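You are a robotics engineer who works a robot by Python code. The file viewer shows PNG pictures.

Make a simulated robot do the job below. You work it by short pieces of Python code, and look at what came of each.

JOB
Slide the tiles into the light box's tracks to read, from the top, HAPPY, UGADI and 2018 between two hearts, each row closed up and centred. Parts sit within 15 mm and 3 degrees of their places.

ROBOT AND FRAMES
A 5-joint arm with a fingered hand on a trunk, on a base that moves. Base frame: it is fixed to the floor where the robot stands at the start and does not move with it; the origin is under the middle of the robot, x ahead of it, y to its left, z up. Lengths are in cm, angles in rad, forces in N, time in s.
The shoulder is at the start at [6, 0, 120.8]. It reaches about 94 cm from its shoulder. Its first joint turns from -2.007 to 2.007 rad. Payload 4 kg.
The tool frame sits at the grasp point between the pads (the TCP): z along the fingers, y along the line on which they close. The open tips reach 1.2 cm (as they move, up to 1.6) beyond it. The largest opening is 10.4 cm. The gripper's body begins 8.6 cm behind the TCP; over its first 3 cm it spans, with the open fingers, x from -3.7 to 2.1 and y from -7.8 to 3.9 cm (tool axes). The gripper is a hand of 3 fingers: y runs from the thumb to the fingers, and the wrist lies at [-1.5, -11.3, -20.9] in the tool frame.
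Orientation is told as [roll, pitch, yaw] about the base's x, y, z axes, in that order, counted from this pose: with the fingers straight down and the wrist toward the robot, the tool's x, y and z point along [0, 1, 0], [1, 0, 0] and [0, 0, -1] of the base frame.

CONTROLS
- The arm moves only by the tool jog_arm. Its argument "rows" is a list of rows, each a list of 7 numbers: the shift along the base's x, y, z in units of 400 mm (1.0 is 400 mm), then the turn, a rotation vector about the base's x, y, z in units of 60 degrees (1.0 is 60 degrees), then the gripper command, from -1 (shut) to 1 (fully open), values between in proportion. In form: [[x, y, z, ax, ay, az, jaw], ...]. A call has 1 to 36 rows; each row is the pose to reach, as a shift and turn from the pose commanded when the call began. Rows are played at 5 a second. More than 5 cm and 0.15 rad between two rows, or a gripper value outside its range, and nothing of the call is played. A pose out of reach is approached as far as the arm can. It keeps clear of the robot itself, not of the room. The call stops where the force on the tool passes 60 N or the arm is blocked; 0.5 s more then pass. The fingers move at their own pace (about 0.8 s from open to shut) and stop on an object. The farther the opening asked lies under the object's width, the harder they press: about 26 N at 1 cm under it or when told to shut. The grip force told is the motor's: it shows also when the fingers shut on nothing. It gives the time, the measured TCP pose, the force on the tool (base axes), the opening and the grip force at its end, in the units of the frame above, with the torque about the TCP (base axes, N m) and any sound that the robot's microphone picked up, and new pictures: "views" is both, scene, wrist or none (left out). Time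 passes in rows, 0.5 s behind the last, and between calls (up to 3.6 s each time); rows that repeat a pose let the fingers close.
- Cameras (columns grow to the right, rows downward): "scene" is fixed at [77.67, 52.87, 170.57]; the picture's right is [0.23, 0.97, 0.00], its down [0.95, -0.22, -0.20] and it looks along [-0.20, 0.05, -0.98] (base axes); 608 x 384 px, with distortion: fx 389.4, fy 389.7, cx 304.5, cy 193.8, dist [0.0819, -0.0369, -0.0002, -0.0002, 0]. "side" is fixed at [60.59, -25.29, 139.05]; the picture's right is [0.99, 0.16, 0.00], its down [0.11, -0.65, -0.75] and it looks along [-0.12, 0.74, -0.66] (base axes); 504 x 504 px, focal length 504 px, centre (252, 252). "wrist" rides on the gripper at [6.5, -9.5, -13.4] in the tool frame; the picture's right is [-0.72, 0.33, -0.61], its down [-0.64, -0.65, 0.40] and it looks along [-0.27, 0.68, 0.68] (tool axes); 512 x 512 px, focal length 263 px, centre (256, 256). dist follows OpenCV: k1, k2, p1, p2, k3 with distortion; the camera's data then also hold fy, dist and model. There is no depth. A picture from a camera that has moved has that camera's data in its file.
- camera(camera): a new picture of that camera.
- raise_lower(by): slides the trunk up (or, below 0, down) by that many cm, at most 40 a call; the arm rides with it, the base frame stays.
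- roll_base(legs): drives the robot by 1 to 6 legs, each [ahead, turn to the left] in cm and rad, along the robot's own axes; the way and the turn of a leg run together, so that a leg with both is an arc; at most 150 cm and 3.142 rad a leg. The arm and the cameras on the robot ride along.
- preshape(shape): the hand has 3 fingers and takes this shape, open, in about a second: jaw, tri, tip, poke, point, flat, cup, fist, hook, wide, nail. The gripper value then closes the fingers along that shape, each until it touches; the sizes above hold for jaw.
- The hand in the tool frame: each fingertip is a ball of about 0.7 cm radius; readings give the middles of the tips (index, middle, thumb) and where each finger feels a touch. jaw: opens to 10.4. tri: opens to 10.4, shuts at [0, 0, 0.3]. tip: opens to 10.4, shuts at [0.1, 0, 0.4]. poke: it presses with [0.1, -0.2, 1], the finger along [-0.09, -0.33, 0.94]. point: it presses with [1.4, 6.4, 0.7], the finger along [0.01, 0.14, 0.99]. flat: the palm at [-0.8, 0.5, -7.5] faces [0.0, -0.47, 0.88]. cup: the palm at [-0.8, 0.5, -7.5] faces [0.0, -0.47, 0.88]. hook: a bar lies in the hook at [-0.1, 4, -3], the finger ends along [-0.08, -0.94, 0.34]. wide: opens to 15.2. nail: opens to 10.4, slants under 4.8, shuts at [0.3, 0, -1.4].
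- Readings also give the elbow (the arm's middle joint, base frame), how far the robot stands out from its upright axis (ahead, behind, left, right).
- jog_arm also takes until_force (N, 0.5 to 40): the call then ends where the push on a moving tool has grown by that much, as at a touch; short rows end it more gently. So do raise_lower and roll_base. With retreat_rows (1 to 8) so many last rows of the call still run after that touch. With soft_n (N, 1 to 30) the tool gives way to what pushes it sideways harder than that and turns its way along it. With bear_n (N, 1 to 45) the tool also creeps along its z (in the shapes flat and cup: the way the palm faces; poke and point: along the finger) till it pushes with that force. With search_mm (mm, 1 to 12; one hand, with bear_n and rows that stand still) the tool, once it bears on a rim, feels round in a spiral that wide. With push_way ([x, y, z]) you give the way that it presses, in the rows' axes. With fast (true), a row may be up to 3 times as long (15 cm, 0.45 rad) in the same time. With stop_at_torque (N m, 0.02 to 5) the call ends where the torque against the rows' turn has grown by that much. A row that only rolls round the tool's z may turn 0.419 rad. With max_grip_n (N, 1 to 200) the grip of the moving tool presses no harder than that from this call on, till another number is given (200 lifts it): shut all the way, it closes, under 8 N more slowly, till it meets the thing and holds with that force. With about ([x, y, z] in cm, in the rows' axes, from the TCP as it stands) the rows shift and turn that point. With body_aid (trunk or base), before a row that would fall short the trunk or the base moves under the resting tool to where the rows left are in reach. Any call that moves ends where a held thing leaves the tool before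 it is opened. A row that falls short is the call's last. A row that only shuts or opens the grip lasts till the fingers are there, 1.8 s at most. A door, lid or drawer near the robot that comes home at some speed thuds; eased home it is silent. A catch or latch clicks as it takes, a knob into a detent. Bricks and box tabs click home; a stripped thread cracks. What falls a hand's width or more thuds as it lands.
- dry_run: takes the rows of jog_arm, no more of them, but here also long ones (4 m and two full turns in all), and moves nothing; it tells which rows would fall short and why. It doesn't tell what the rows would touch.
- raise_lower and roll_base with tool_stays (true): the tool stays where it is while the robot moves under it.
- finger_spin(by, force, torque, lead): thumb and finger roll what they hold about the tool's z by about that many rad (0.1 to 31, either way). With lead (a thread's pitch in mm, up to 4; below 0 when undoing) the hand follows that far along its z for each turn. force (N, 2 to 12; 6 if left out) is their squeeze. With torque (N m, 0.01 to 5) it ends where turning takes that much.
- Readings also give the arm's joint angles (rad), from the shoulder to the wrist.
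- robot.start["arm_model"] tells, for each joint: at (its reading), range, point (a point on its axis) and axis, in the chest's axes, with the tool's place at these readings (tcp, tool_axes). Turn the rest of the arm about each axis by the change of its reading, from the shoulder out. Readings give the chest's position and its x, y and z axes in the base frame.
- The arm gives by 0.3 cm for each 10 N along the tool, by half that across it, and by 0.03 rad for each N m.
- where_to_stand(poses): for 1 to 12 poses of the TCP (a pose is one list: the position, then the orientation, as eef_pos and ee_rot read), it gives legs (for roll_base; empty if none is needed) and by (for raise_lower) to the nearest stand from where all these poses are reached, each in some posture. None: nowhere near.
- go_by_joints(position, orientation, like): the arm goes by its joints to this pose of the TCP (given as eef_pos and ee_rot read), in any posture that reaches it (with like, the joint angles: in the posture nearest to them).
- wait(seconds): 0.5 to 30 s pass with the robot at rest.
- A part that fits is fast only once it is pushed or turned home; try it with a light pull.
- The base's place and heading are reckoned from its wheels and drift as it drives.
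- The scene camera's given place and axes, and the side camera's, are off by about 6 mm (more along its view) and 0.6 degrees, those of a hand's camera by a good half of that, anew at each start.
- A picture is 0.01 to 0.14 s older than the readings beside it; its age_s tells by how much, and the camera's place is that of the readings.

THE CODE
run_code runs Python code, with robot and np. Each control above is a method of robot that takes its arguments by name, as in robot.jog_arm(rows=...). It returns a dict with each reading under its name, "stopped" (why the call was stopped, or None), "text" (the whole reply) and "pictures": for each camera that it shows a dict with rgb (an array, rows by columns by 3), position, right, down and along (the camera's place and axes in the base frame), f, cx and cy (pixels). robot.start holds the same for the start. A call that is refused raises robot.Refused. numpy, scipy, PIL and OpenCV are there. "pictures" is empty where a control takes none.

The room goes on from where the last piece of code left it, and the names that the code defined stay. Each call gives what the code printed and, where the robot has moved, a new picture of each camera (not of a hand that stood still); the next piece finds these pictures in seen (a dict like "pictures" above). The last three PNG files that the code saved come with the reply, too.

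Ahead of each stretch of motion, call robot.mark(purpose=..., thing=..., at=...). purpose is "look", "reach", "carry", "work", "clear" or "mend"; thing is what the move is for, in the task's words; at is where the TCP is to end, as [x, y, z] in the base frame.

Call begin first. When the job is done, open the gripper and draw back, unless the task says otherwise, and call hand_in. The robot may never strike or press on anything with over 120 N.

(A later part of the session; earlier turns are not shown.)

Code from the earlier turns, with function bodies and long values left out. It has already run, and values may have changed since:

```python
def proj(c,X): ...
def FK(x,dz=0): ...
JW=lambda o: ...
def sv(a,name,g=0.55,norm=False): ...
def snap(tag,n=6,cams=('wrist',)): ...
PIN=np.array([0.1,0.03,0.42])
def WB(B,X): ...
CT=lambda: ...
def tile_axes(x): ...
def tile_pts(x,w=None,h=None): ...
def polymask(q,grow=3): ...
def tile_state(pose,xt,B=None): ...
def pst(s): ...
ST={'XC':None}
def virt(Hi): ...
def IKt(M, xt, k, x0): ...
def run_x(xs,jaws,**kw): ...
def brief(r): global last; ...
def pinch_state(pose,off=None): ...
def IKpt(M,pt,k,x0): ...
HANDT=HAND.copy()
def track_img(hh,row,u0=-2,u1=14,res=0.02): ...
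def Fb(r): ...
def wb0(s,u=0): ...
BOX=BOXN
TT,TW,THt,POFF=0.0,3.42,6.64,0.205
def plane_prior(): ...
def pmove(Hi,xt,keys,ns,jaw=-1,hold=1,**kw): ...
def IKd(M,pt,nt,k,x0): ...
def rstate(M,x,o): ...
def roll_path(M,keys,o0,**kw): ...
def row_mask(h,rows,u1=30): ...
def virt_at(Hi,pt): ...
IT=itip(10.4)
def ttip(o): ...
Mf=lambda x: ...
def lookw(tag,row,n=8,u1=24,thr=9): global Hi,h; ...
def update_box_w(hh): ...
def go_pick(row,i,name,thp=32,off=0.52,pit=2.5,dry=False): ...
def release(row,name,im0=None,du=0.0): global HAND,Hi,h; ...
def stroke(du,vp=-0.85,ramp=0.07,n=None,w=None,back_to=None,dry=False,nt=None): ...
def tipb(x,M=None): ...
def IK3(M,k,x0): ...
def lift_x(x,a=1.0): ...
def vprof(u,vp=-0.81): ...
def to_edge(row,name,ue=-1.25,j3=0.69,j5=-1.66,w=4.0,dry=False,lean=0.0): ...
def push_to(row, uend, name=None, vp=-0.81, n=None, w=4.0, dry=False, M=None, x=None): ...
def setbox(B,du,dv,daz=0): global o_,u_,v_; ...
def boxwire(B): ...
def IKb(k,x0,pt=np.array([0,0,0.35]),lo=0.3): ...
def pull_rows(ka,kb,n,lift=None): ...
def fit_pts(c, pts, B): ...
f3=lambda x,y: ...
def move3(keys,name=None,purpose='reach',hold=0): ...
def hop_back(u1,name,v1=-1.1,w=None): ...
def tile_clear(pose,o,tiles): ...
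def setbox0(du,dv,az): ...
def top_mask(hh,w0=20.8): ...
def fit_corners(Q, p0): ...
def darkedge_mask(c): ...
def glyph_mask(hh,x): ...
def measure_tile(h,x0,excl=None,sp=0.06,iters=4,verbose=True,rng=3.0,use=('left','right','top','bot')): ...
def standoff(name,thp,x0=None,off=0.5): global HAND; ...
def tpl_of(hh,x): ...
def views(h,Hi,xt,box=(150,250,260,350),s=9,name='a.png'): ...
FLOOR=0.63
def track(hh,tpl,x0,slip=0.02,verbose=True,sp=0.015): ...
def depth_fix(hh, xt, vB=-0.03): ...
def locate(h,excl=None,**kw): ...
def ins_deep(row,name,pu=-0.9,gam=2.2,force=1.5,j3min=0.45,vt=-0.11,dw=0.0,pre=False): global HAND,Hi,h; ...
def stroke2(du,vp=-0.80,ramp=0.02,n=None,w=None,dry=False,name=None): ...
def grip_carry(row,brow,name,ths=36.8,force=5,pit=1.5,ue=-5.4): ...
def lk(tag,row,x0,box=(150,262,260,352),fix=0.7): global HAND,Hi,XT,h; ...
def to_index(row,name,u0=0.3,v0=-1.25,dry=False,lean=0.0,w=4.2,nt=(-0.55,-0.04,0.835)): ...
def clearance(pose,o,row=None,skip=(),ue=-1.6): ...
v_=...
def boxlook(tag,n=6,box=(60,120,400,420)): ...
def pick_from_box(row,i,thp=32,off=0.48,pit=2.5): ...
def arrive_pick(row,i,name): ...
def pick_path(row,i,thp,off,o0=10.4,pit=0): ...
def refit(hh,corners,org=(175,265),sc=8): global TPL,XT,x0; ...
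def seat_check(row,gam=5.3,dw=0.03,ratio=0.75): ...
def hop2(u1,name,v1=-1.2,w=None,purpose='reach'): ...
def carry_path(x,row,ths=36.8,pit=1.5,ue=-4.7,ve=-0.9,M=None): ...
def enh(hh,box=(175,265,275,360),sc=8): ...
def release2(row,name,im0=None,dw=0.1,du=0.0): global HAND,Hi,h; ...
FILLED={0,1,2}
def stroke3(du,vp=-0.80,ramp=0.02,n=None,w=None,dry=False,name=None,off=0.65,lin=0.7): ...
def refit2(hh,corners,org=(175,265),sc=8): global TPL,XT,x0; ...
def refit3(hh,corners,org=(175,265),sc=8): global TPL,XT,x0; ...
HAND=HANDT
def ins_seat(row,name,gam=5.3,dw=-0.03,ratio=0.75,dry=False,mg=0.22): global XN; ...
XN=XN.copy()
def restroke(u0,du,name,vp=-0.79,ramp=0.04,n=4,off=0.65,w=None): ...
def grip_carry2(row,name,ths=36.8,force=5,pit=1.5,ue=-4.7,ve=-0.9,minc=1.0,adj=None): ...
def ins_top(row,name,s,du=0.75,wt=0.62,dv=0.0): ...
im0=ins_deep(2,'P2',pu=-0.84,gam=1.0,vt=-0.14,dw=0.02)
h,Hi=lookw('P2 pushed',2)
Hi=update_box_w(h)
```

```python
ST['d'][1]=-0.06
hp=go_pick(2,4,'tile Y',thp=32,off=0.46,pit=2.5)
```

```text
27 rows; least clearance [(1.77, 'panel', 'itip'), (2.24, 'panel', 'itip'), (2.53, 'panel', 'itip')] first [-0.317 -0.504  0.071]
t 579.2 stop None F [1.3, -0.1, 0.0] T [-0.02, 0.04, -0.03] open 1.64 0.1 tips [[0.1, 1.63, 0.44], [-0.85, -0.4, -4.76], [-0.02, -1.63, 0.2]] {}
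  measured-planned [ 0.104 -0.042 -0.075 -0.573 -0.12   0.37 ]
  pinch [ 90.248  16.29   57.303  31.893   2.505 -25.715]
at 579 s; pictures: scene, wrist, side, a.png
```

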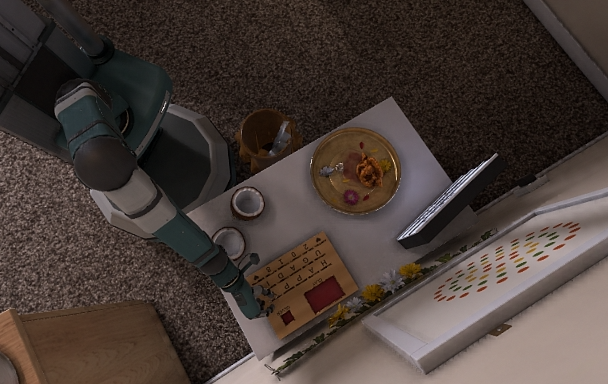

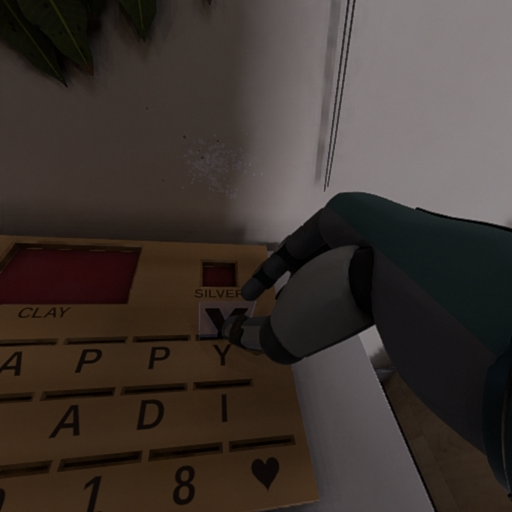

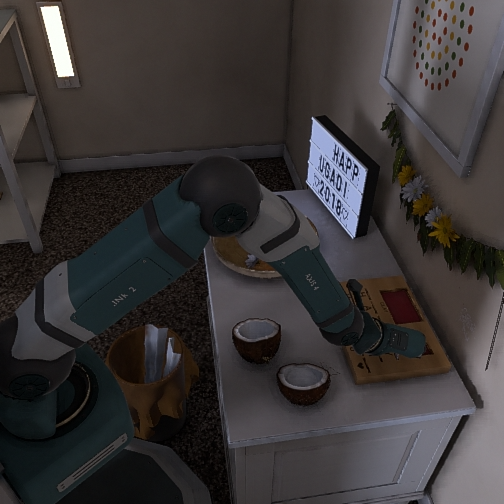

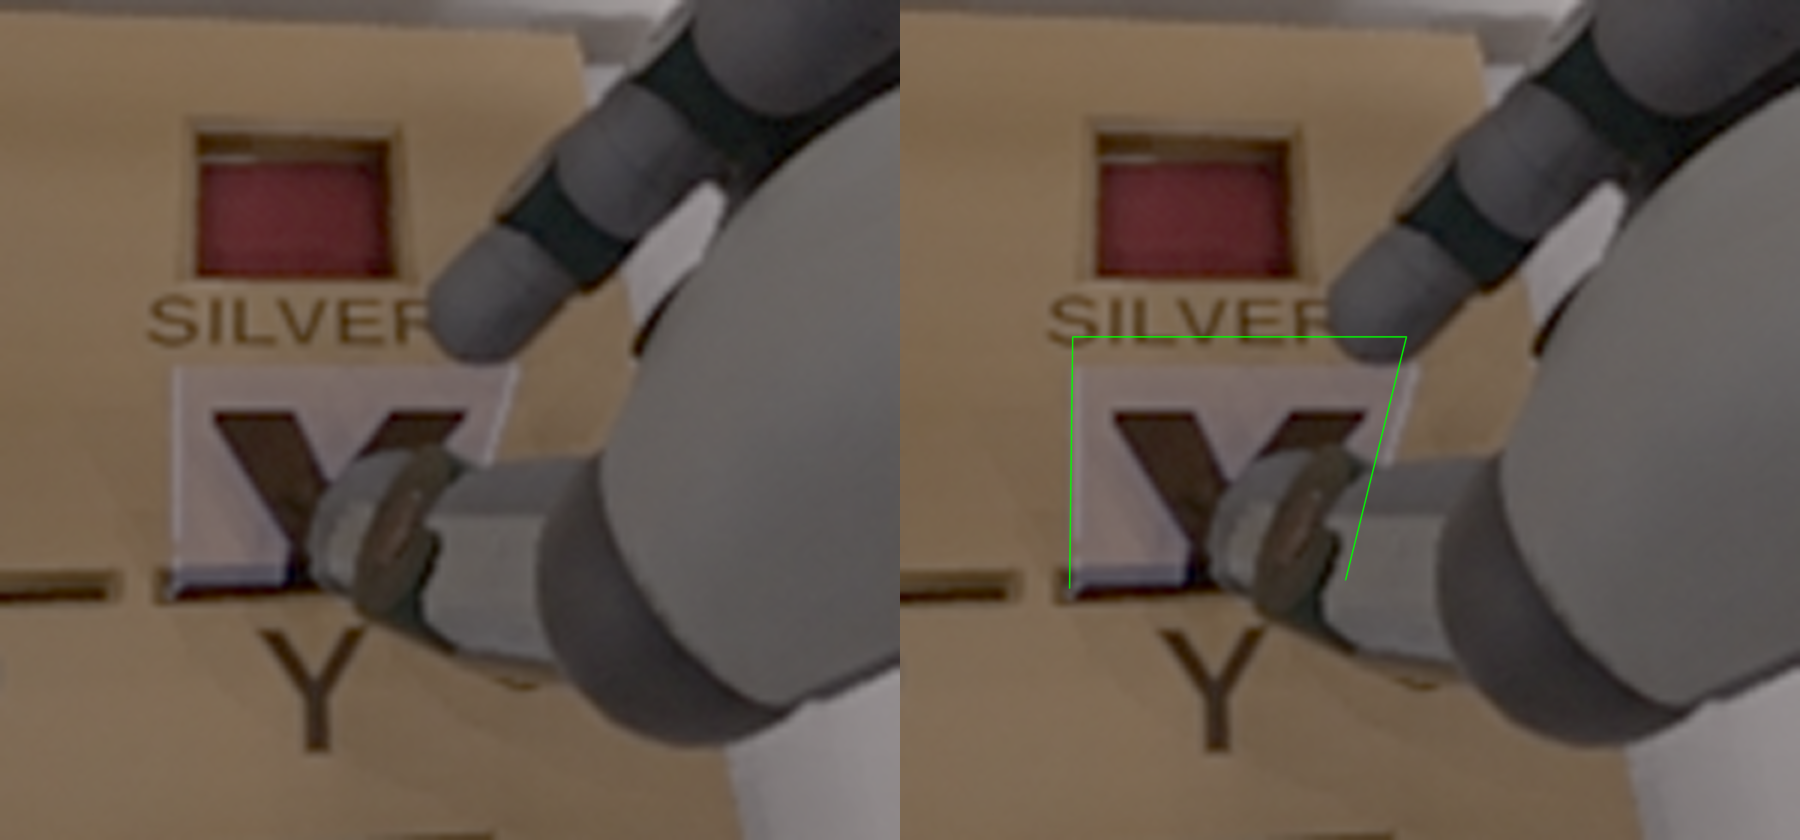

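```python
if grip_carry2(2,'tile Y',ue=-4.7,ve=-1.25):
    hs,Hi,XT,TPL=standoff('Y',32,off=0.5,x0=np.array([.2,-.07,np.radians(22.6-32),0.52,1.27,plane_prior()])); enh(hs)
```

```text
22 rows; clearance [(1.37, 'flower', 'mPIP'), (1.39, 'flower', 'mPIP')]
t 581.1 stop None F [-0.9, -0.3, -0.2] T [0.02, -0.01, 0.03] open 0.01 5.2 tips [[0.26, 0.31, 0.39], [-0.89, -0.43, -5.33], [-0.01, -0.92, 0.28]] {'mean force': [-0.26, -0.04, 0.34], 'touch': [[-0.07, -0.12, 0.08], None, [0.17, -0.39, 0.39]]}
t 585.9 stop None F [0.1, 0.5, -0.5] T [-0.01, 0.01, -0.01] open 0.01 4.8 tips [[0.26, 0.31, 0.39], [-0.9, -0.32, -5.69], [-0.05, -0.8, 0.34]] {'touch': [[0.14, -0.24, 0.4], None, [0.08, -0.34, 0.38]]}
locate: rms 6.8 pinch in box [-4.613 -1.446 21.117] img-fused [ 0.092 -0.062  0.037] rot [ 0.054 -0.051 -0.203]
  measured-planned [ 0.16  -0.096 -0.036 -0.104 -0.117 -0.11 ]
box now: shift [-0.132  1.984] az 29.6
tile: ypr [10.83   0.331 -9.362] grip [ 0.503  1.378 -0.193] prior -0.164 chi2 0.8 sd [0.294 0.159] 0.046 edge sd {'left': 0.09, 'right': 0.38, 'top': 0.06, 'bot': 0.1}
pinch [ -4.513  -1.521  20.928  37.256   1.567 -15.851]
  T [-1.758 -1.393 22.533]  B [-1.248 -0.811 15.938]  BR [-4.64 -1.11 15.65]  TR [-5.15 -1.69 22.24]  P [-4.547 -1.527 20.918]  gamma 4.85  yaw -5.02  pitch 4.61
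at 586 s; pictures: scene, wrist, side, a.png, c.png
```

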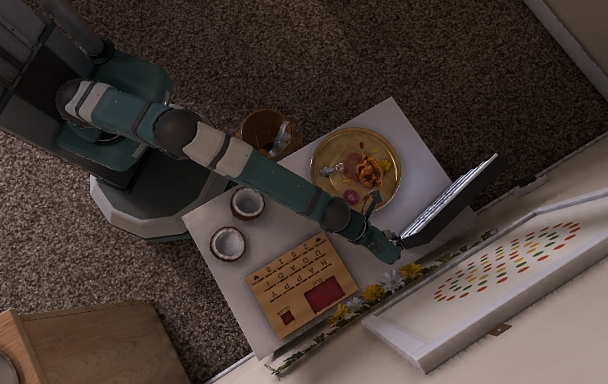

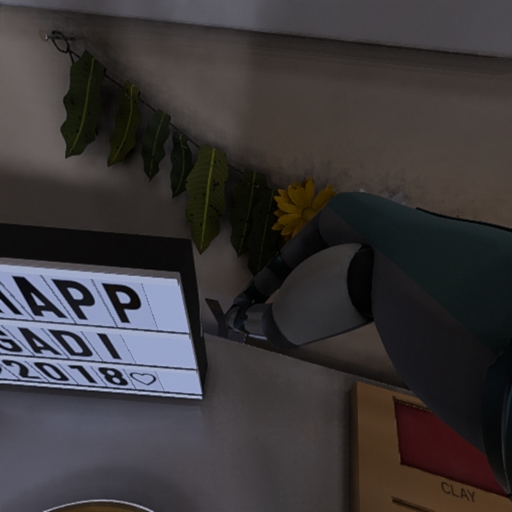

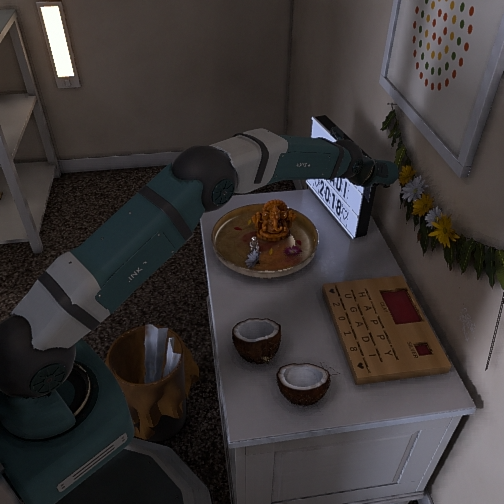

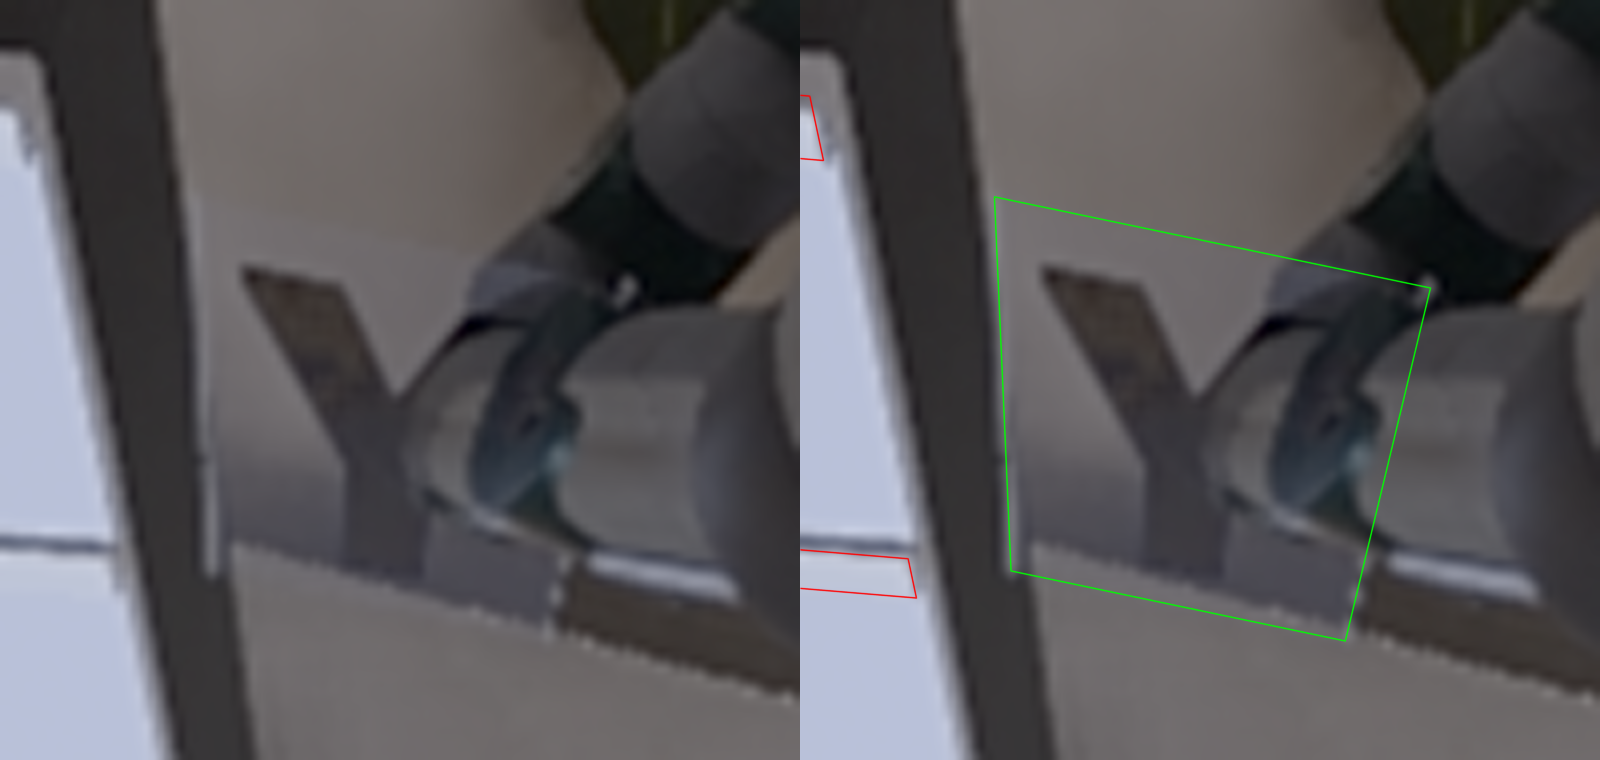

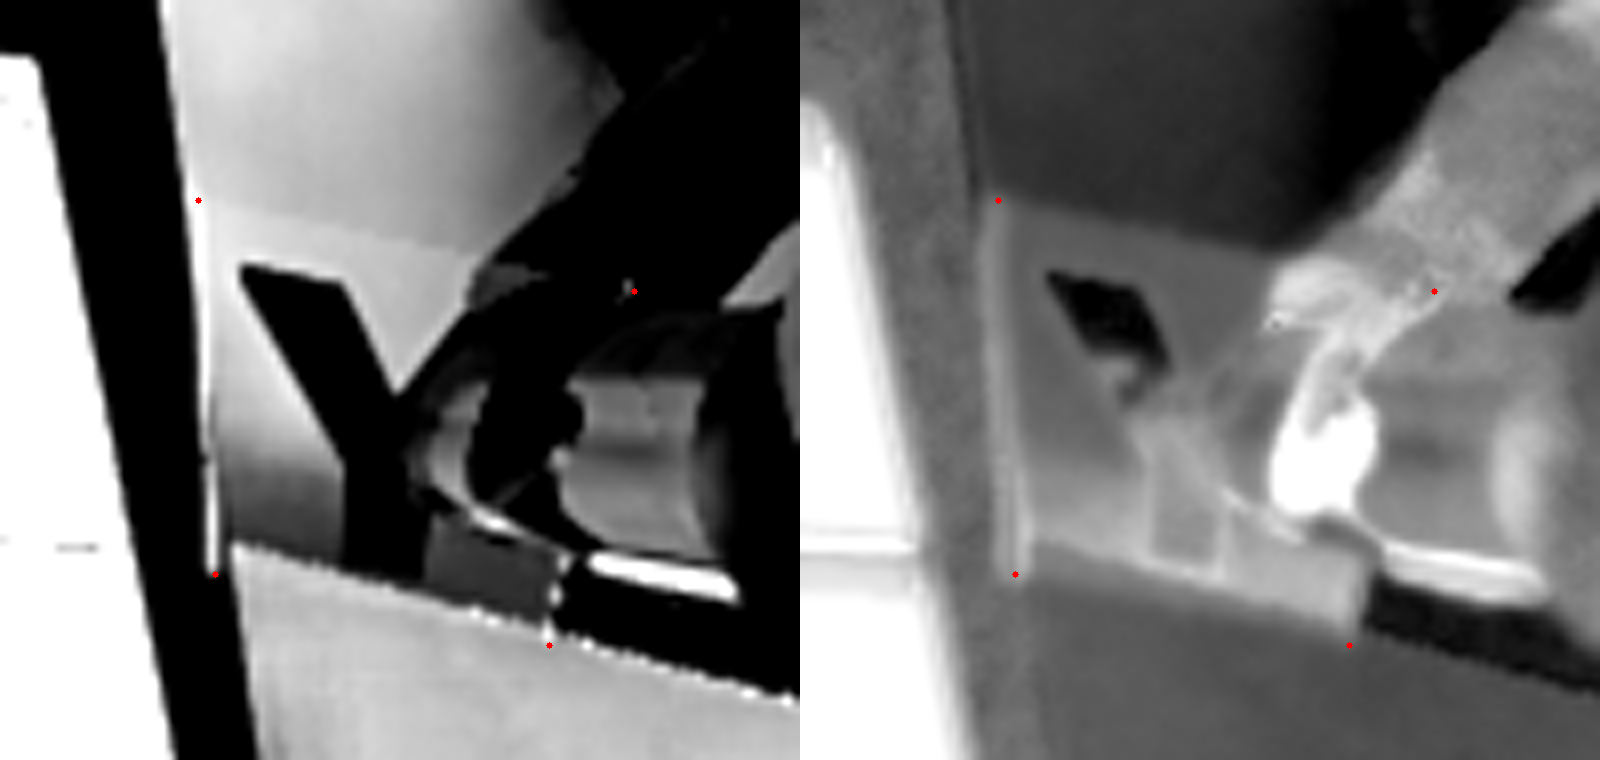

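```python
seat_check(2)
M=virt(Hi); z=7.16*2+FLOOR
for pn_,vb_ in ((4.0,0.55),):
    x=IKt(M,XT,np.array([0.33,vb_,z+0.05,vb_-6.6*np.radians(pn_),5.3]),ST['XC']); print(x,clearance(M(x),0)[:3]); pst(tile_state(M(x),XT))
```

```text
[0.028 1.09  0.835 0.327 0.902] yaw -5.182231152468847 pn 3.886443291784502 [ -3.122  -0.329  19.923  37.474   0.287 -15.908] [(1.82, 'flower', 'mPIP'), (2.03, 'leaves', 'mPIP'), (2.35, 'panel', 'ttip'), (2.64, 'lips', 'ttip')]
[0.031 1.119 0.779 0.352 0.9  ] [(1.26, 'flower', 'iPIP'), (1.43, 'leaves', 'mPIP'), (2.15, 'panel', 'ttip')]
  T [-0.242  0.089 21.599]  B [ 0.33  0.55 15.  ]  BR [-3.06  0.24 14.68]  TR [-3.63 -0.23 21.28]  P [-3.016 -0.084 19.96 ]  gamma 5.3  yaw -5.28  pitch 3.49
at 586 s; pictures: none, as the robot has not moved
```

```python
s=ins_seat(2,'Y',dw=0.02,mg=0.22)
```

```text
natural yaw -5.2 pitch 3.9, press to B.v 0.54 hand [ 37.474   0.287 -15.908] j3 0.8345226571575404 (1.82, 'flower', 'mPIP')
t 588.2 stop None F [-1.0, -0.6, 0.5] T [0.01, 0.02, -0.01] open 0.01 4.9 tips [[0.26, 0.31, 0.39], [-0.9, -0.32, -5.69], [-0.05, -0.8, 0.34]] {'touch': [[0.07, -0.18, 0.37], None, [0.18, -0.27, 0.39]]}
planned:
  T [-0.243  0.096 21.6  ]  B [ 0.33   0.543 15.   ]  BR [-3.06  0.23 14.68]  TR [-3.63 -0.22 21.28]  P [-3.016 -0.083 19.961]  gamma 5.3  yaw -5.34  pitch 3.37
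locate: rms 6.9 pinch in box [-2.987 -0.069 20.118] img-fused [ 0.015 -0.136  0.033] rot [ 0.037 -0.055 -0.07 ]
track: ypr [13.284  0.025 -8.678] grip [ 0.46   1.393 -0.186] n 63 / 114 rms px 0.30 [('left', 1, [-0.7, 0.0]), ('right', 0, [-0.7, -1.0]), ('top', 0, [-0.7, -0.8]), ('top', 5, [-0.5, -0.7]), ('bot', 0, [-1.2, -1.8])]
  deflection 0.11, ray shift for flush -0.82
  T [-0.129 -0.116  7.266]  B [0.494 0.348 0.672]  P [-2.942 -0.152  5.594]  gamma 5.58  yaw -2.59  pitch 3.75
  natural:
  T [-0.152  0.007  7.222]  B [0.393 0.457 0.62 ]  P [-2.933 -0.159  5.595]  gamma 5.04  yaw -5.1  pitch 3.43
  wb0 0.623 natural 0.585 F [-0.028 -1.166  0.5  ] hand [ 37.231   0.381 -15.826]
at 588 s; pictures: scene, wrist, side, a.png
```

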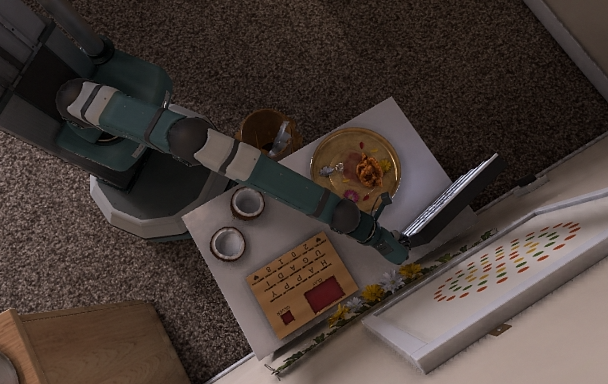

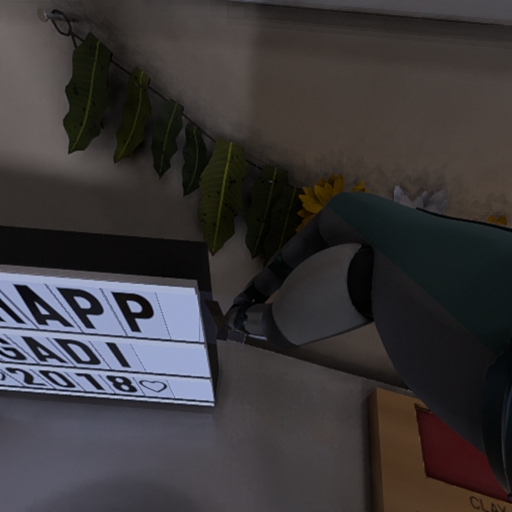

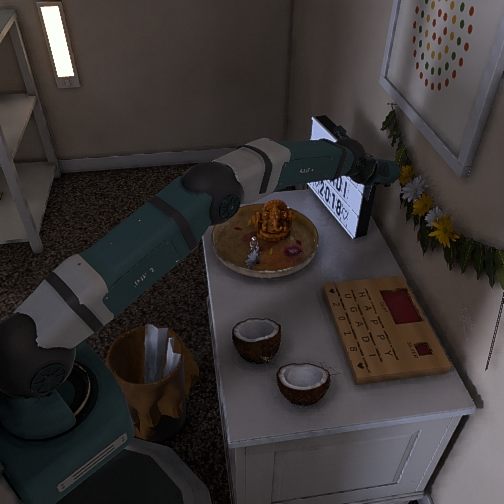

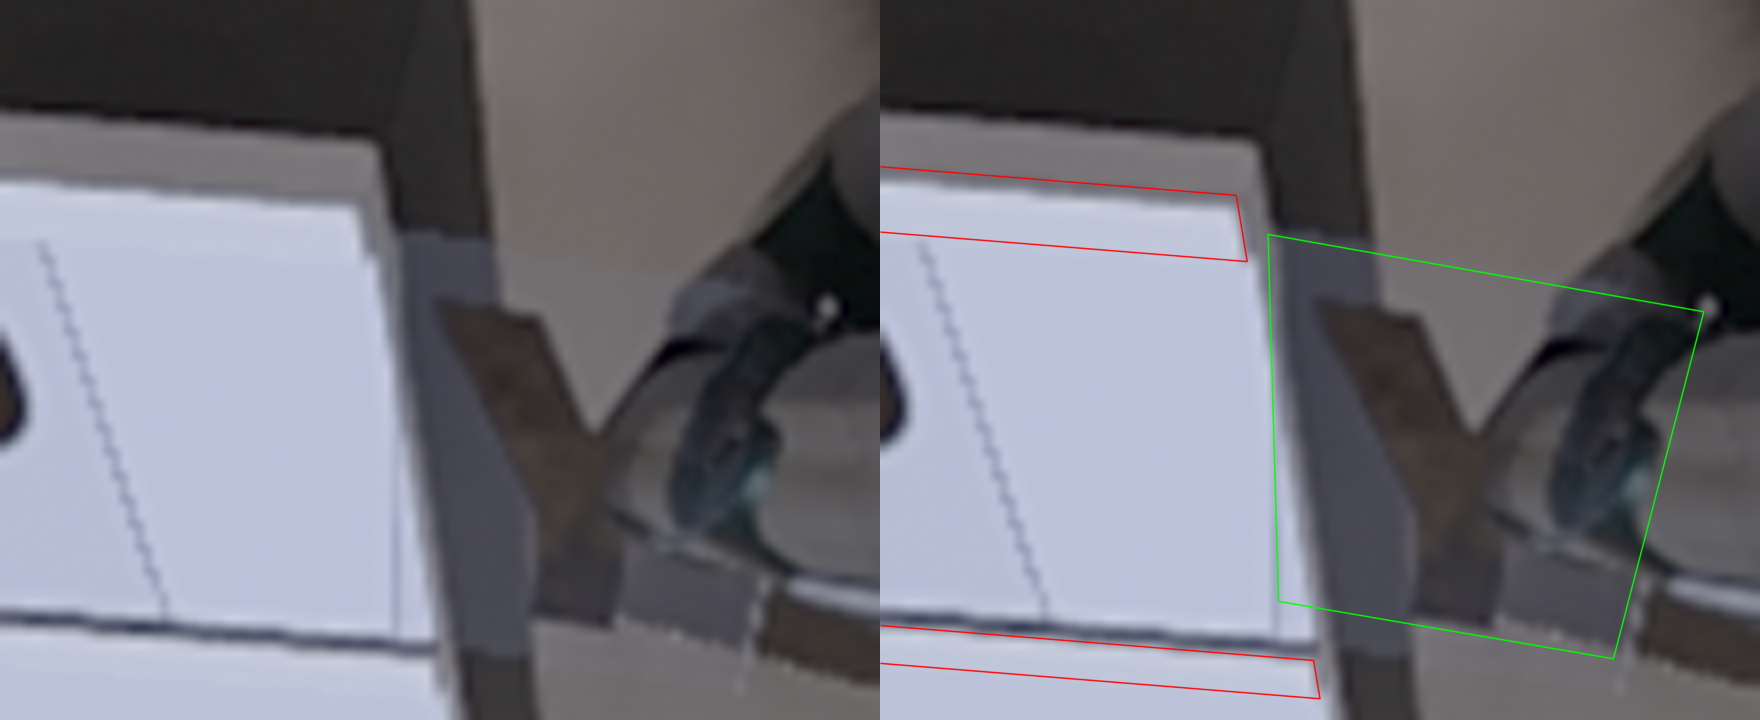

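```python
Q=np.array([(394,228),(397,642),(741,690),(830,300)],float)/8+np.array([150,262])-0.5; x0=XN.copy()
xi,r=fit_corners(Q,XN[5]); print(np.degrees(xi[:3]),xi[3:],r)
xt=track(h,TPL,xi); z=np.array([0,0,14.32]); sh=lambda s:pst({k:(v-z if np.ndim(v) else v) for k,v in s.items() if k not in('BR','TR')})
for x_ in (xi,xt):
    p_,R_,t_=depth_fix(h,x_); print('shift',t_); sh(tile_state(Hi,x_))
views(h,Hi,xt,(150,262,260,352),8)
```

```text
[13.651 -3.595 -9.144] [ 0.453  1.385 -0.167] [-0.79   0.351  0.167 -0.559 -0.183  0.646  0.786 -0.236  0.531]
track: ypr [13.131 -3.564 -9.222] grip [ 0.481  1.378 -0.195] n 46 / 114 rms px 0.21 [('left', 1, [-0.5, -0.1]), ('right', 0, [0.1, 0.1]), ('top', 0, [0.0, -0.0]), ('top', 5, [0.0, -0.1]), ('bot', 0, [-0.3, 0.1]), ('bot', 5, [-0.0, 0.1])]
shift -0.061673526402768866
  T [-0.115 -0.058  7.247]  B [ 0.471 -0.002  0.633]  P [-2.946 -0.133  5.606]  gamma 5.07  yaw -1.68  pitch 0.33
shift -0.04547811264984848
  T [-0.139 -0.059  7.236]  B [ 0.441 -0.01   0.621]  P [-2.944 -0.161  5.606]  gamma 5.03  yaw -2.2  pitch 0.23
at 588 s; pictures: a.png
```

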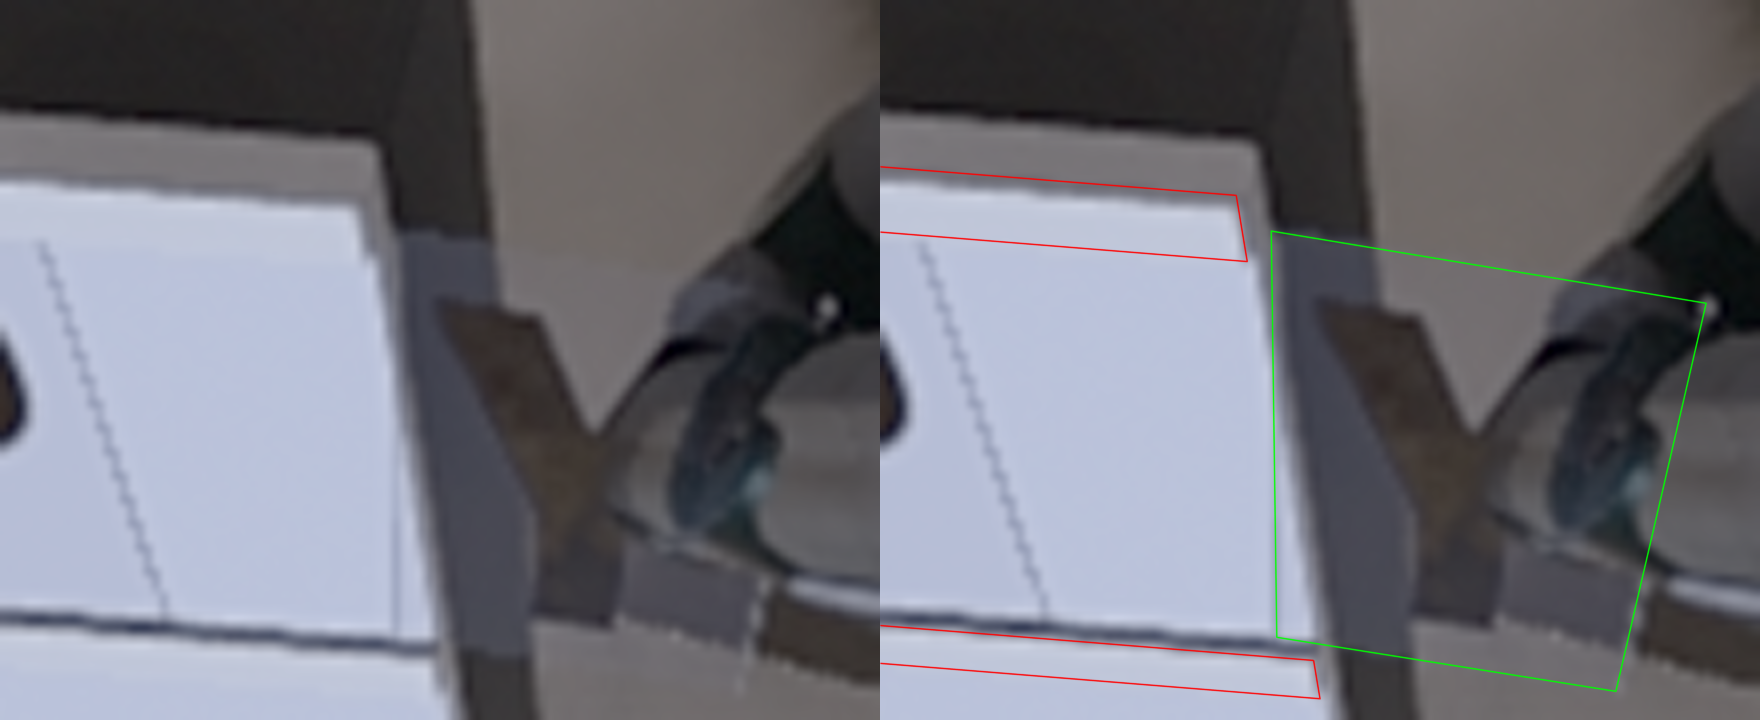

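```python
XT=xt; p_,R_,t_=depth_fix(h,XT); Hi=(Hi[0]+0.7*(p_-Hi[0]),R_); s=tile_state(Hi,XT); print(wb0(s)-14.32)
s=ins_top(2,'Y',s,wt=0.62,dv=0.03)
```

```text
0.611019312325384
t 589.3 stop None F [0.4, -1.2, 2.1] T [0.02, 0.02, 0.0] open 0.01 4.7 tips [[0.26, 0.31, 0.39], [-0.9, -0.32, -5.69], [-0.05, -0.8, 0.34]] {'touch': [[0.09, -0.2, 0.32], None, [0.14, -0.29, 0.4]]}
planned P: [ -2.199  -0.143  20.002  37.231   0.381 -15.373]
locate: rms 6.2 pinch in box [-2.332 -0.04  20.299] img-fused [-0.055 -0.14   0.026] rot [ 0.051 -0.076 -0.053]
track: ypr [ 13.277  -1.799 -13.203] grip [ 0.499  1.394 -0.18 ] n 41 / 114 rms px 0.37 [('left', 1, [0.1, -0.2]), ('top', 0, [-0.2, -0.3]), ('top', 5, [-0.2, 0.1]), ('bot', 0, [1.1, 1.3])]
  deflection 0.29, ray shift for flush -0.45
  T [ 0.595 -0.053  7.237]  B [0.729 0.173 0.602]  P [-2.295 -0.118  5.781]  gamma 1.23  yaw -2.2  pitch 1.91
  natural:
  T [0.492 0.023 7.412]  B [1.061 0.463 0.811]  P [-2.285 -0.131  5.775]  gamma 5.23  yaw -4.82  pitch 3.35
  wb0 0.586 natural 0.713 F [-1.241 -0.245  2.1  ] hand [ 37.401   0.269 -15.544]
at 589 s; pictures: scene, wrist, side, a.png
```

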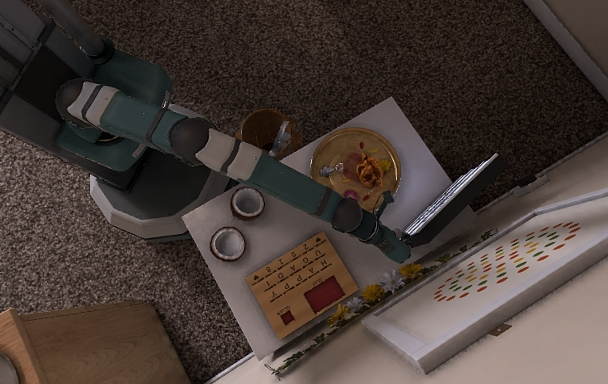

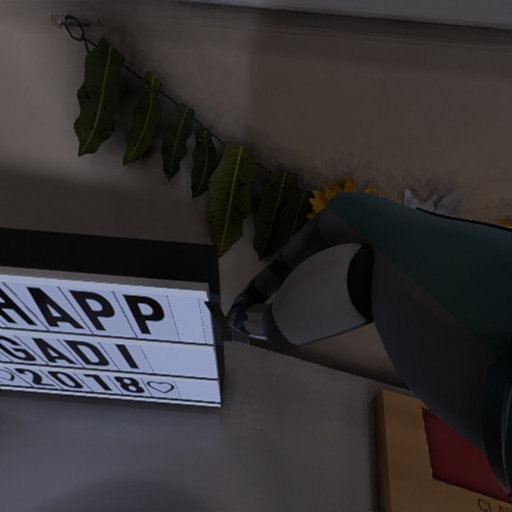

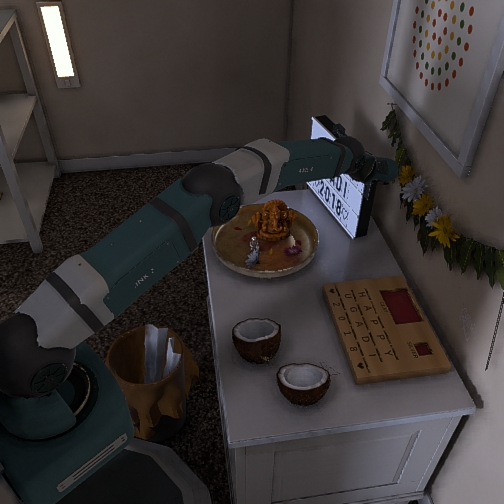

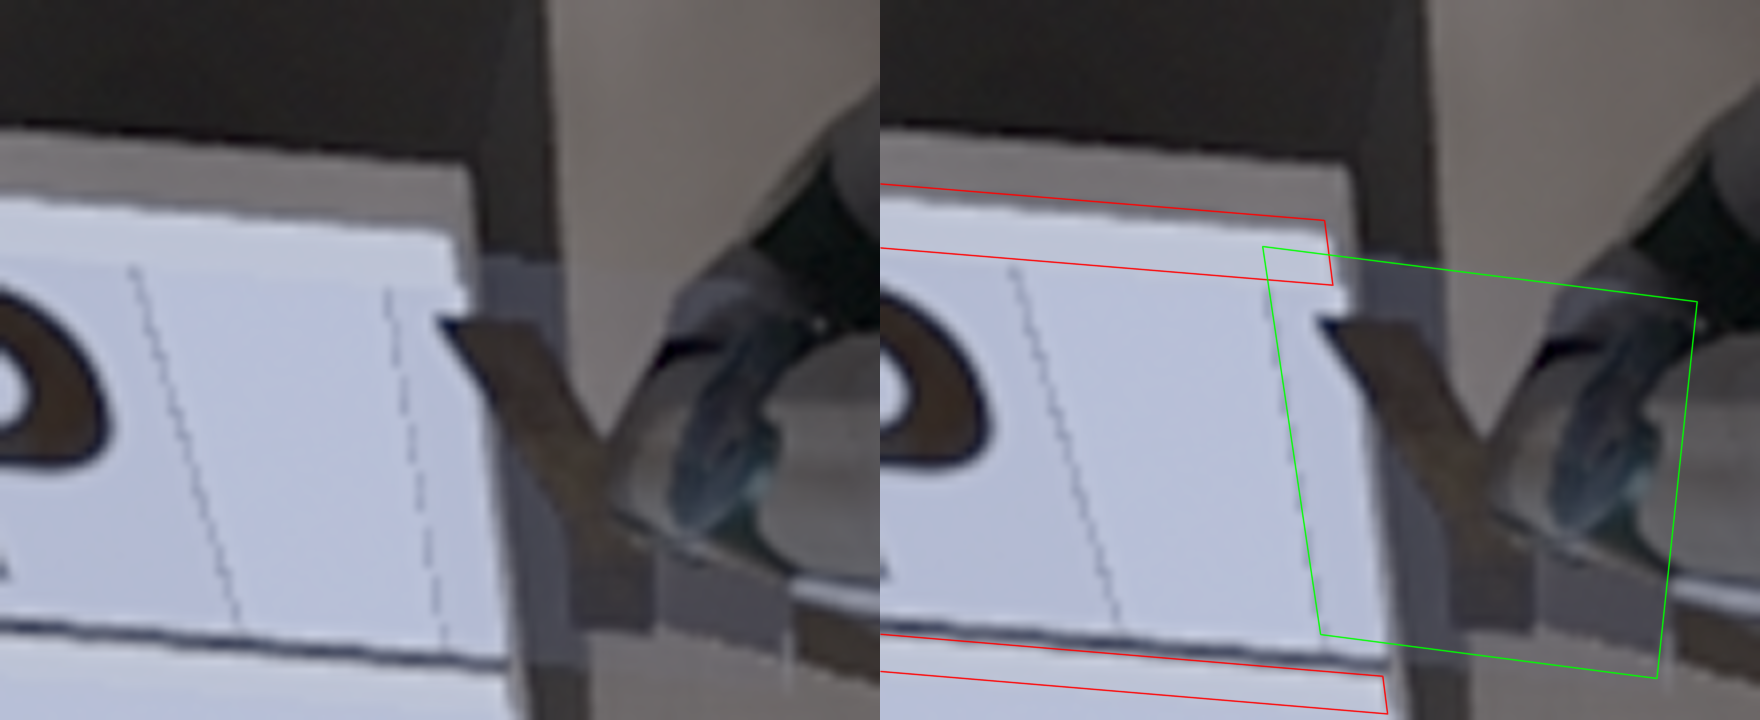

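```python
def ins_deep(row,name,pu=-0.9,gam=2.2,force=1.5,j3min=0.45,vt=-0.11,dw=0.0,pre=False,dp=0.0):
    global h,Hi,HAND
    z=7.16*row; sn=tile_state(Hi,XN); P=sn['P']; th,pit=pinch_state(Hi)[3:5]; dg=gam-sn['gamma']; M=virt(Hi); pt=PIN+XN[5]*tile_axes(XN)[2]
    def pw(u,g): g=np.radians(g); return z+FLOOR+0.05+dw+(THt-XN[4])/np.cos(g)+u*np.tan(g)
    for p1 in pit+dp+np.arange(0,6,0.25):
        try:
            xe=IKpt(M,pt,np.array([pu,vt,pw(pu,gam),th+dg,p1]),ST['XC'])
            if xe[2]>j3min: break
        except AssertionError: pass
    um=(P[0]+pu)/2; print('pitch',pit,'->',p1,'raise',pw(P[0],sn['gamma'])-P[2],'end',xe,[c for c in clearance(M(xe),0) if c[1] in('flower','leaves')]); pst(tile_state(M(xe),XN))
    keys=[(um,vt+0.01,pw(um,sn['gamma']+dg*.5),th+dg*.5,(pit+p1)/2),(pu,vt,pw(pu,gam),th+dg,p1)]; ns=[3,3]
    if pre: keys=[(P[0]+0.08,(P[1]+vt)/2,pw(P[0]+0.08,sn['gamma']-0.3),th-0.3,pit)]+keys; ns=[1,2,3]
    pmove(Hi,XN,keys,ns,hold=0,max_grip_n=force)
    HAND=HANDT; hh=snap(name+' deep',6); Hi=locate(hh,polymask(proj(CT(),tile_pts(XT)[0]),4)|row_mask(hh,FILLED|{row})); h=hh
    print('P',pinch_state(Hi,XN[5])-[0,0,z,0,0,0],'index',WB(BOX,Hi[0]+Hi[1]@np.array(last['fingertips'][0])),'F',Fb(last)); im=track_img(hh,row,-2,10); sv(im,'b.png'); return im
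p_,R_,t_=depth_fix(h,XT); Hi=(Hi[0]+0.15*(p_-Hi[0]),R_)
XN=XN.copy(); XN[2]=0.5*XN[2]+0.5*XT[2]
im0=ins_deep(2,'Y',pu=-0.82,gam=0.8,vt=-0.14,dw=0.0,dp=-1.5)
```

```text
pitch 0.2690083603610534 -> -1.2309916396389466 raise -0.017192535890938387 end [0.007 1.238 0.518 0.543 0.878] [(1.76, 'leaves', 'mPIP'), (2.17, 'flower', 'mPIP')]
  T [ 2.067 -0.012 21.685]  B [ 2.187  0.16  15.049]  BR [-1.23 -0.03 14.98]  TR [-1.35 -0.2  21.62]  P [-0.82  -0.14  20.251]  gamma 1.12  yaw -3.22  pitch 1.42
t 590.9 stop None F [0.1, -0.9, 1.1] T [-0.01, 0.0, -0.01] open 0.01 0.8 tips [[0.26, 0.31, 0.39], [-0.87, -0.35, -5.18], [0.13, -0.92, 0.31]] {'touch': [[0.18, -0.15, 0.38], None, [0.08, -0.31, 0.45]]}
planned P: [ -0.82   -0.14   20.251  34.886  -1.231 -13.755]
locate: rms 7.4 pinch in box [-0.75   0.043 20.22 ] img-fused [ 0.097 -0.1    0.019] rot [ 0.052 -0.093 -0.082]
P [ -0.694  -0.048   5.706  34.615  -0.986 -13.525] index [-0.694  0.441 20.134] F [-0.832 -0.358  1.1  ]
at 591 s; pictures: scene, wrist, side, b.png
```

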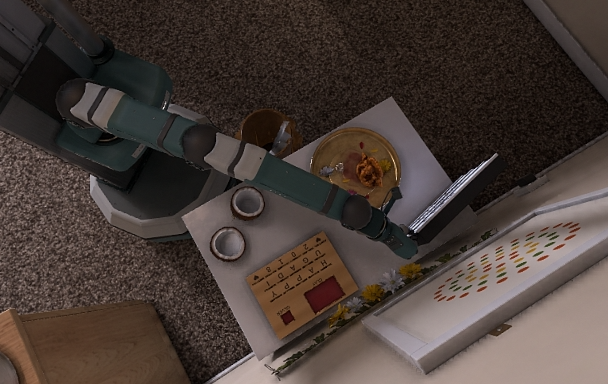

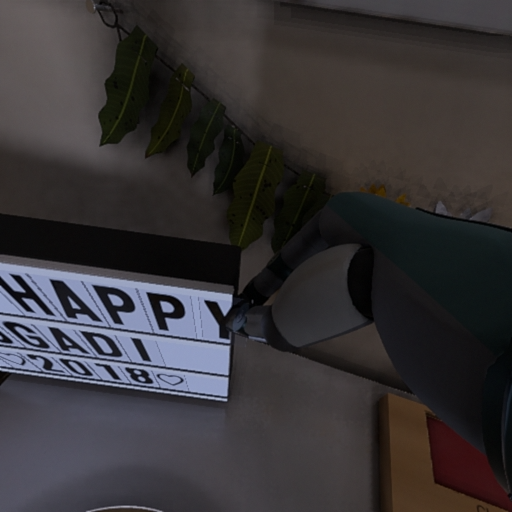

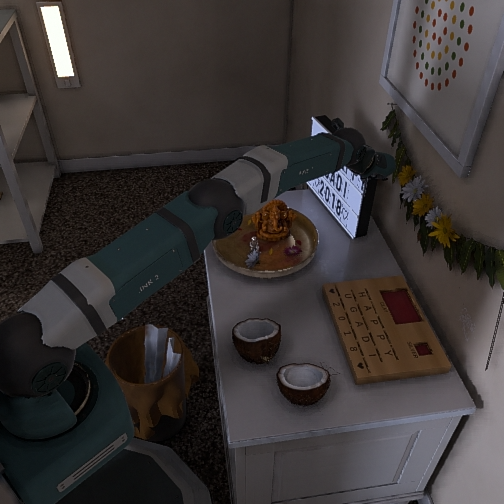

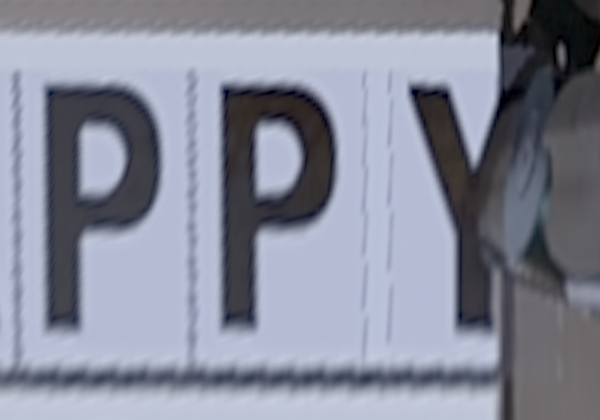

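```python
release(2,'tile Y',im0,du=0.0)
```

```text
t 592.2 stop None F [0.6, 0.9, -0.2] T [0.01, 0.0, 0.02] open 0.85 0.1 tips [[0.12, 1.16, 0.47], [-0.85, -0.45, -4.71], [-0.03, -1.15, 0.31]] {'mean force': [0.33, -0.39, 0.52]}
locate: rms 6.4 pinch in box [-0.734  0.029 20.215] img-fused [ 0.094 -0.129  0.024] rot [ 0.049 -0.071 -0.092]
[ -0.723   0.126  20.018  34.697  -0.892 -13.537]
at 592 s; pictures: scene, wrist, side, b.png
```

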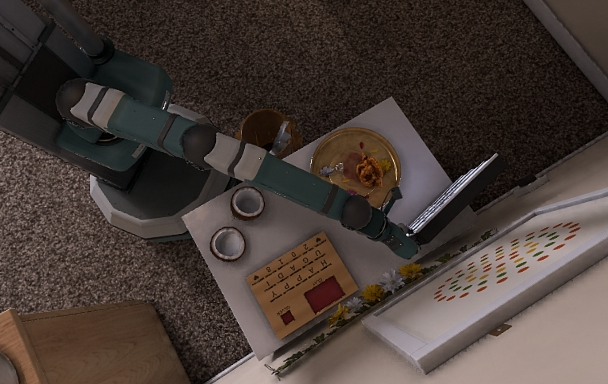

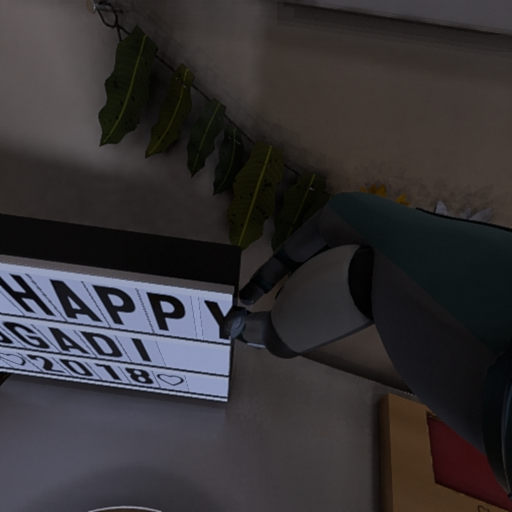

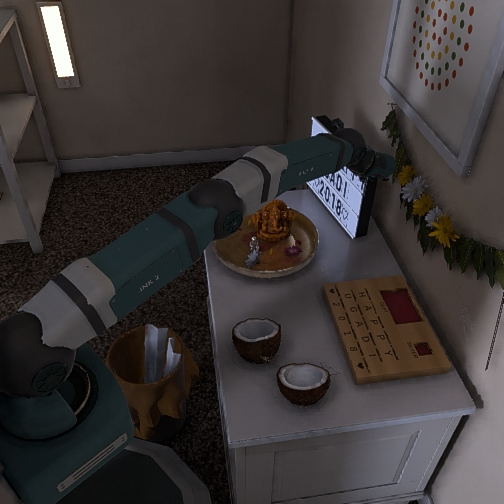

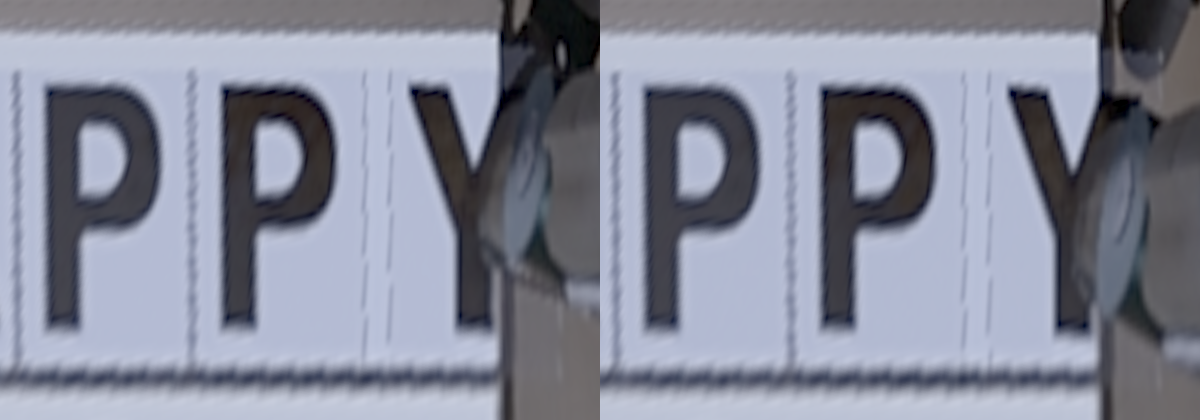

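```python
def to_index(row,name,u0=0.3,v0=-1.25,dry=False,lean=0.0,w=4.2,nt=(-0.55,-0.04,0.835),dv1=0.25):
    M=virt(Hi); z=7.16*row; k0=rstate(M,ST['XC'],0.8); nt=np.array(nt)/np.linalg.norm(nt)
    xd,e=IKd(M,IT,nt,np.array([u0,v0,w+z]),np.array([0,1.3,0.8,0.2,-1.4])); kd=rstate(M,xd,10.4); assert e<0.01
    J=lambda f:k0[4]+(kd[4]-k0[4])*f; F_=lambda f:k0[3]+(kd[3]-k0[3])*f; a=lean
    keys=[(k0[0]-1.1-.2*a,k0[1]+dv1,k0[2]+0.5+.3*a,k0[3],J(0.02),2.2),(-3.1-.8*a,0.2,z+7.0+.5*a,F_(.1),J(.17),4.0),(-2.7-.7*a,-1.9,z+6.5+.6*a,F_(.4),J(.48),7.0),(-0.9-.1*a,-2.1,z+w+0.9,F_(.8),J(.8),10),kd]
    xs,os_=roll_path(M,keys,0.8,ramp=2,end_ramp=4)
    cl=[clearance(M(x),o_r,row,ue=-1.4-a)[0] for x,o_r in zip(xs,os_)]; oth=sorted([[c__ for c__ in clearance(M(x),o_r) if c__[1] not in('panel','lips')][0] for x,o_r in zip(xs,os_)])[0]
    print(len(xs),'rows',[c_[0] for c_ in cl],'other',oth,'end',xs[-1]); assert oth[0]>0.8 and min(c_[0] for c_ in cl[2:])>0.15
    if dry: return xs,os_
    robot.mark(purpose='reach',thing=name,at=[float(v) for v in FK(xs[-1])[0]])
    run_x(xs,[JW(o_r) for o_r in os_],max_grip_n=200)
to_index(2,'tile Y',u0=0.4,v0=-1.25,lean=0,w=3.6,dv1=0.1); h,Hi=lookw('Y index',2); Hi=update_box_w(h); print(tipb(ST['XC'],virt_at(Hi,IT)), last['fingertips'])
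M=virt_at(Hi,IT); x=ST['XC']; k0=tipb(x,M)
for u in np.arange(0.5,9.1,2.0):
    x=IK3(M,np.array([u,-0.8,k0[2]]),x); p,R=M(x); print(u,x,clearance(M(x),10.4,skip=[('panel','itip')])[:3],'normal in tool',R.T@v_)
```

```text
22 rows [0.38, 0.74, 0.9, 0.96, 0.94, 0.92, 1.0, 1.14, 1.29, 1.35, 1.31, 1.23, 1.14, 1.09, 1.09, 1.1, 1.04, 0.85, 0.61, 0.43, 0.35, 0.33] other (1.94, 'flower', 'mPIP') end [-0.048  1.082  0.784  0.468 -1.694]
t 596.8 stop None F [0.2, 1.0, 0.1] T [0.02, 0.02, -0.01] open 9.63 0.2 tips [[0.0, 5.66, 0.35], [-0.85, -0.45, -4.71], [0.02, -5.94, 0.18]] {}
locate_w: tip [ 0.428 -1.393 18.163] (edges only -1.37 ) img-fused [-0.013 -0.135 -0.044] dz -0.14 rot [ 0.187 -0.341 -0.379] rms 5.4 n 16
edges [(2.11, 19.2), (2.63, 23.7)] F [0.771 0.668 0.1  ] touch None
box now: shift [-0.03  2.15] az 29.43
[ 0.428 -1.393 18.163] [[0.0, 5.66, 0.35], [-0.85, -0.45, -4.71], [0.02, -5.94, 0.18]]
0.5 [-0.046  1.09   0.784  0.435 -1.694] [(0.73, 'lips', 'mPIP'), (0.95, 'panel', 'mPIP'), (2.46, 'flower', 'ttip')] normal in tool [-0.533 -0.016  0.846]
2.5 [-0.066  1.103  0.784  0.375 -1.694] [(0.83, 'lips', 'mPIP'), (1.06, 'panel', 'mPIP'), (2.86, 'flower', 'ttip')] normal in tool [-0.493 -0.015  0.87 ]
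4.5 [-0.086  1.119  0.784  0.308 -1.694] [(0.98, 'lips', 'mPIP'), (1.21, 'panel', 'mPIP'), (3.83, 'flower', 'ttip')] normal in tool [-0.45  -0.013  0.893]
6.5 [-0.106  1.137  0.784  0.232 -1.694] [(1.13, 'lips', 'mPIP'), (1.36, 'panel', 'mPIP'), (4.66, 'flower', 'ttip')] normal in tool [-0.402 -0.01   0.916]
8.5 [-0.125  1.159  0.784  0.145 -1.694] [(1.3, 'lips', 'mPIP'), (1.53, 'panel', 'mPIP'), (5.33, 'leaves', 'ttip')] normal in tool [-0.347 -0.005  0.938]
at 598 s; pictures: scene, wrist, side, b.png
```

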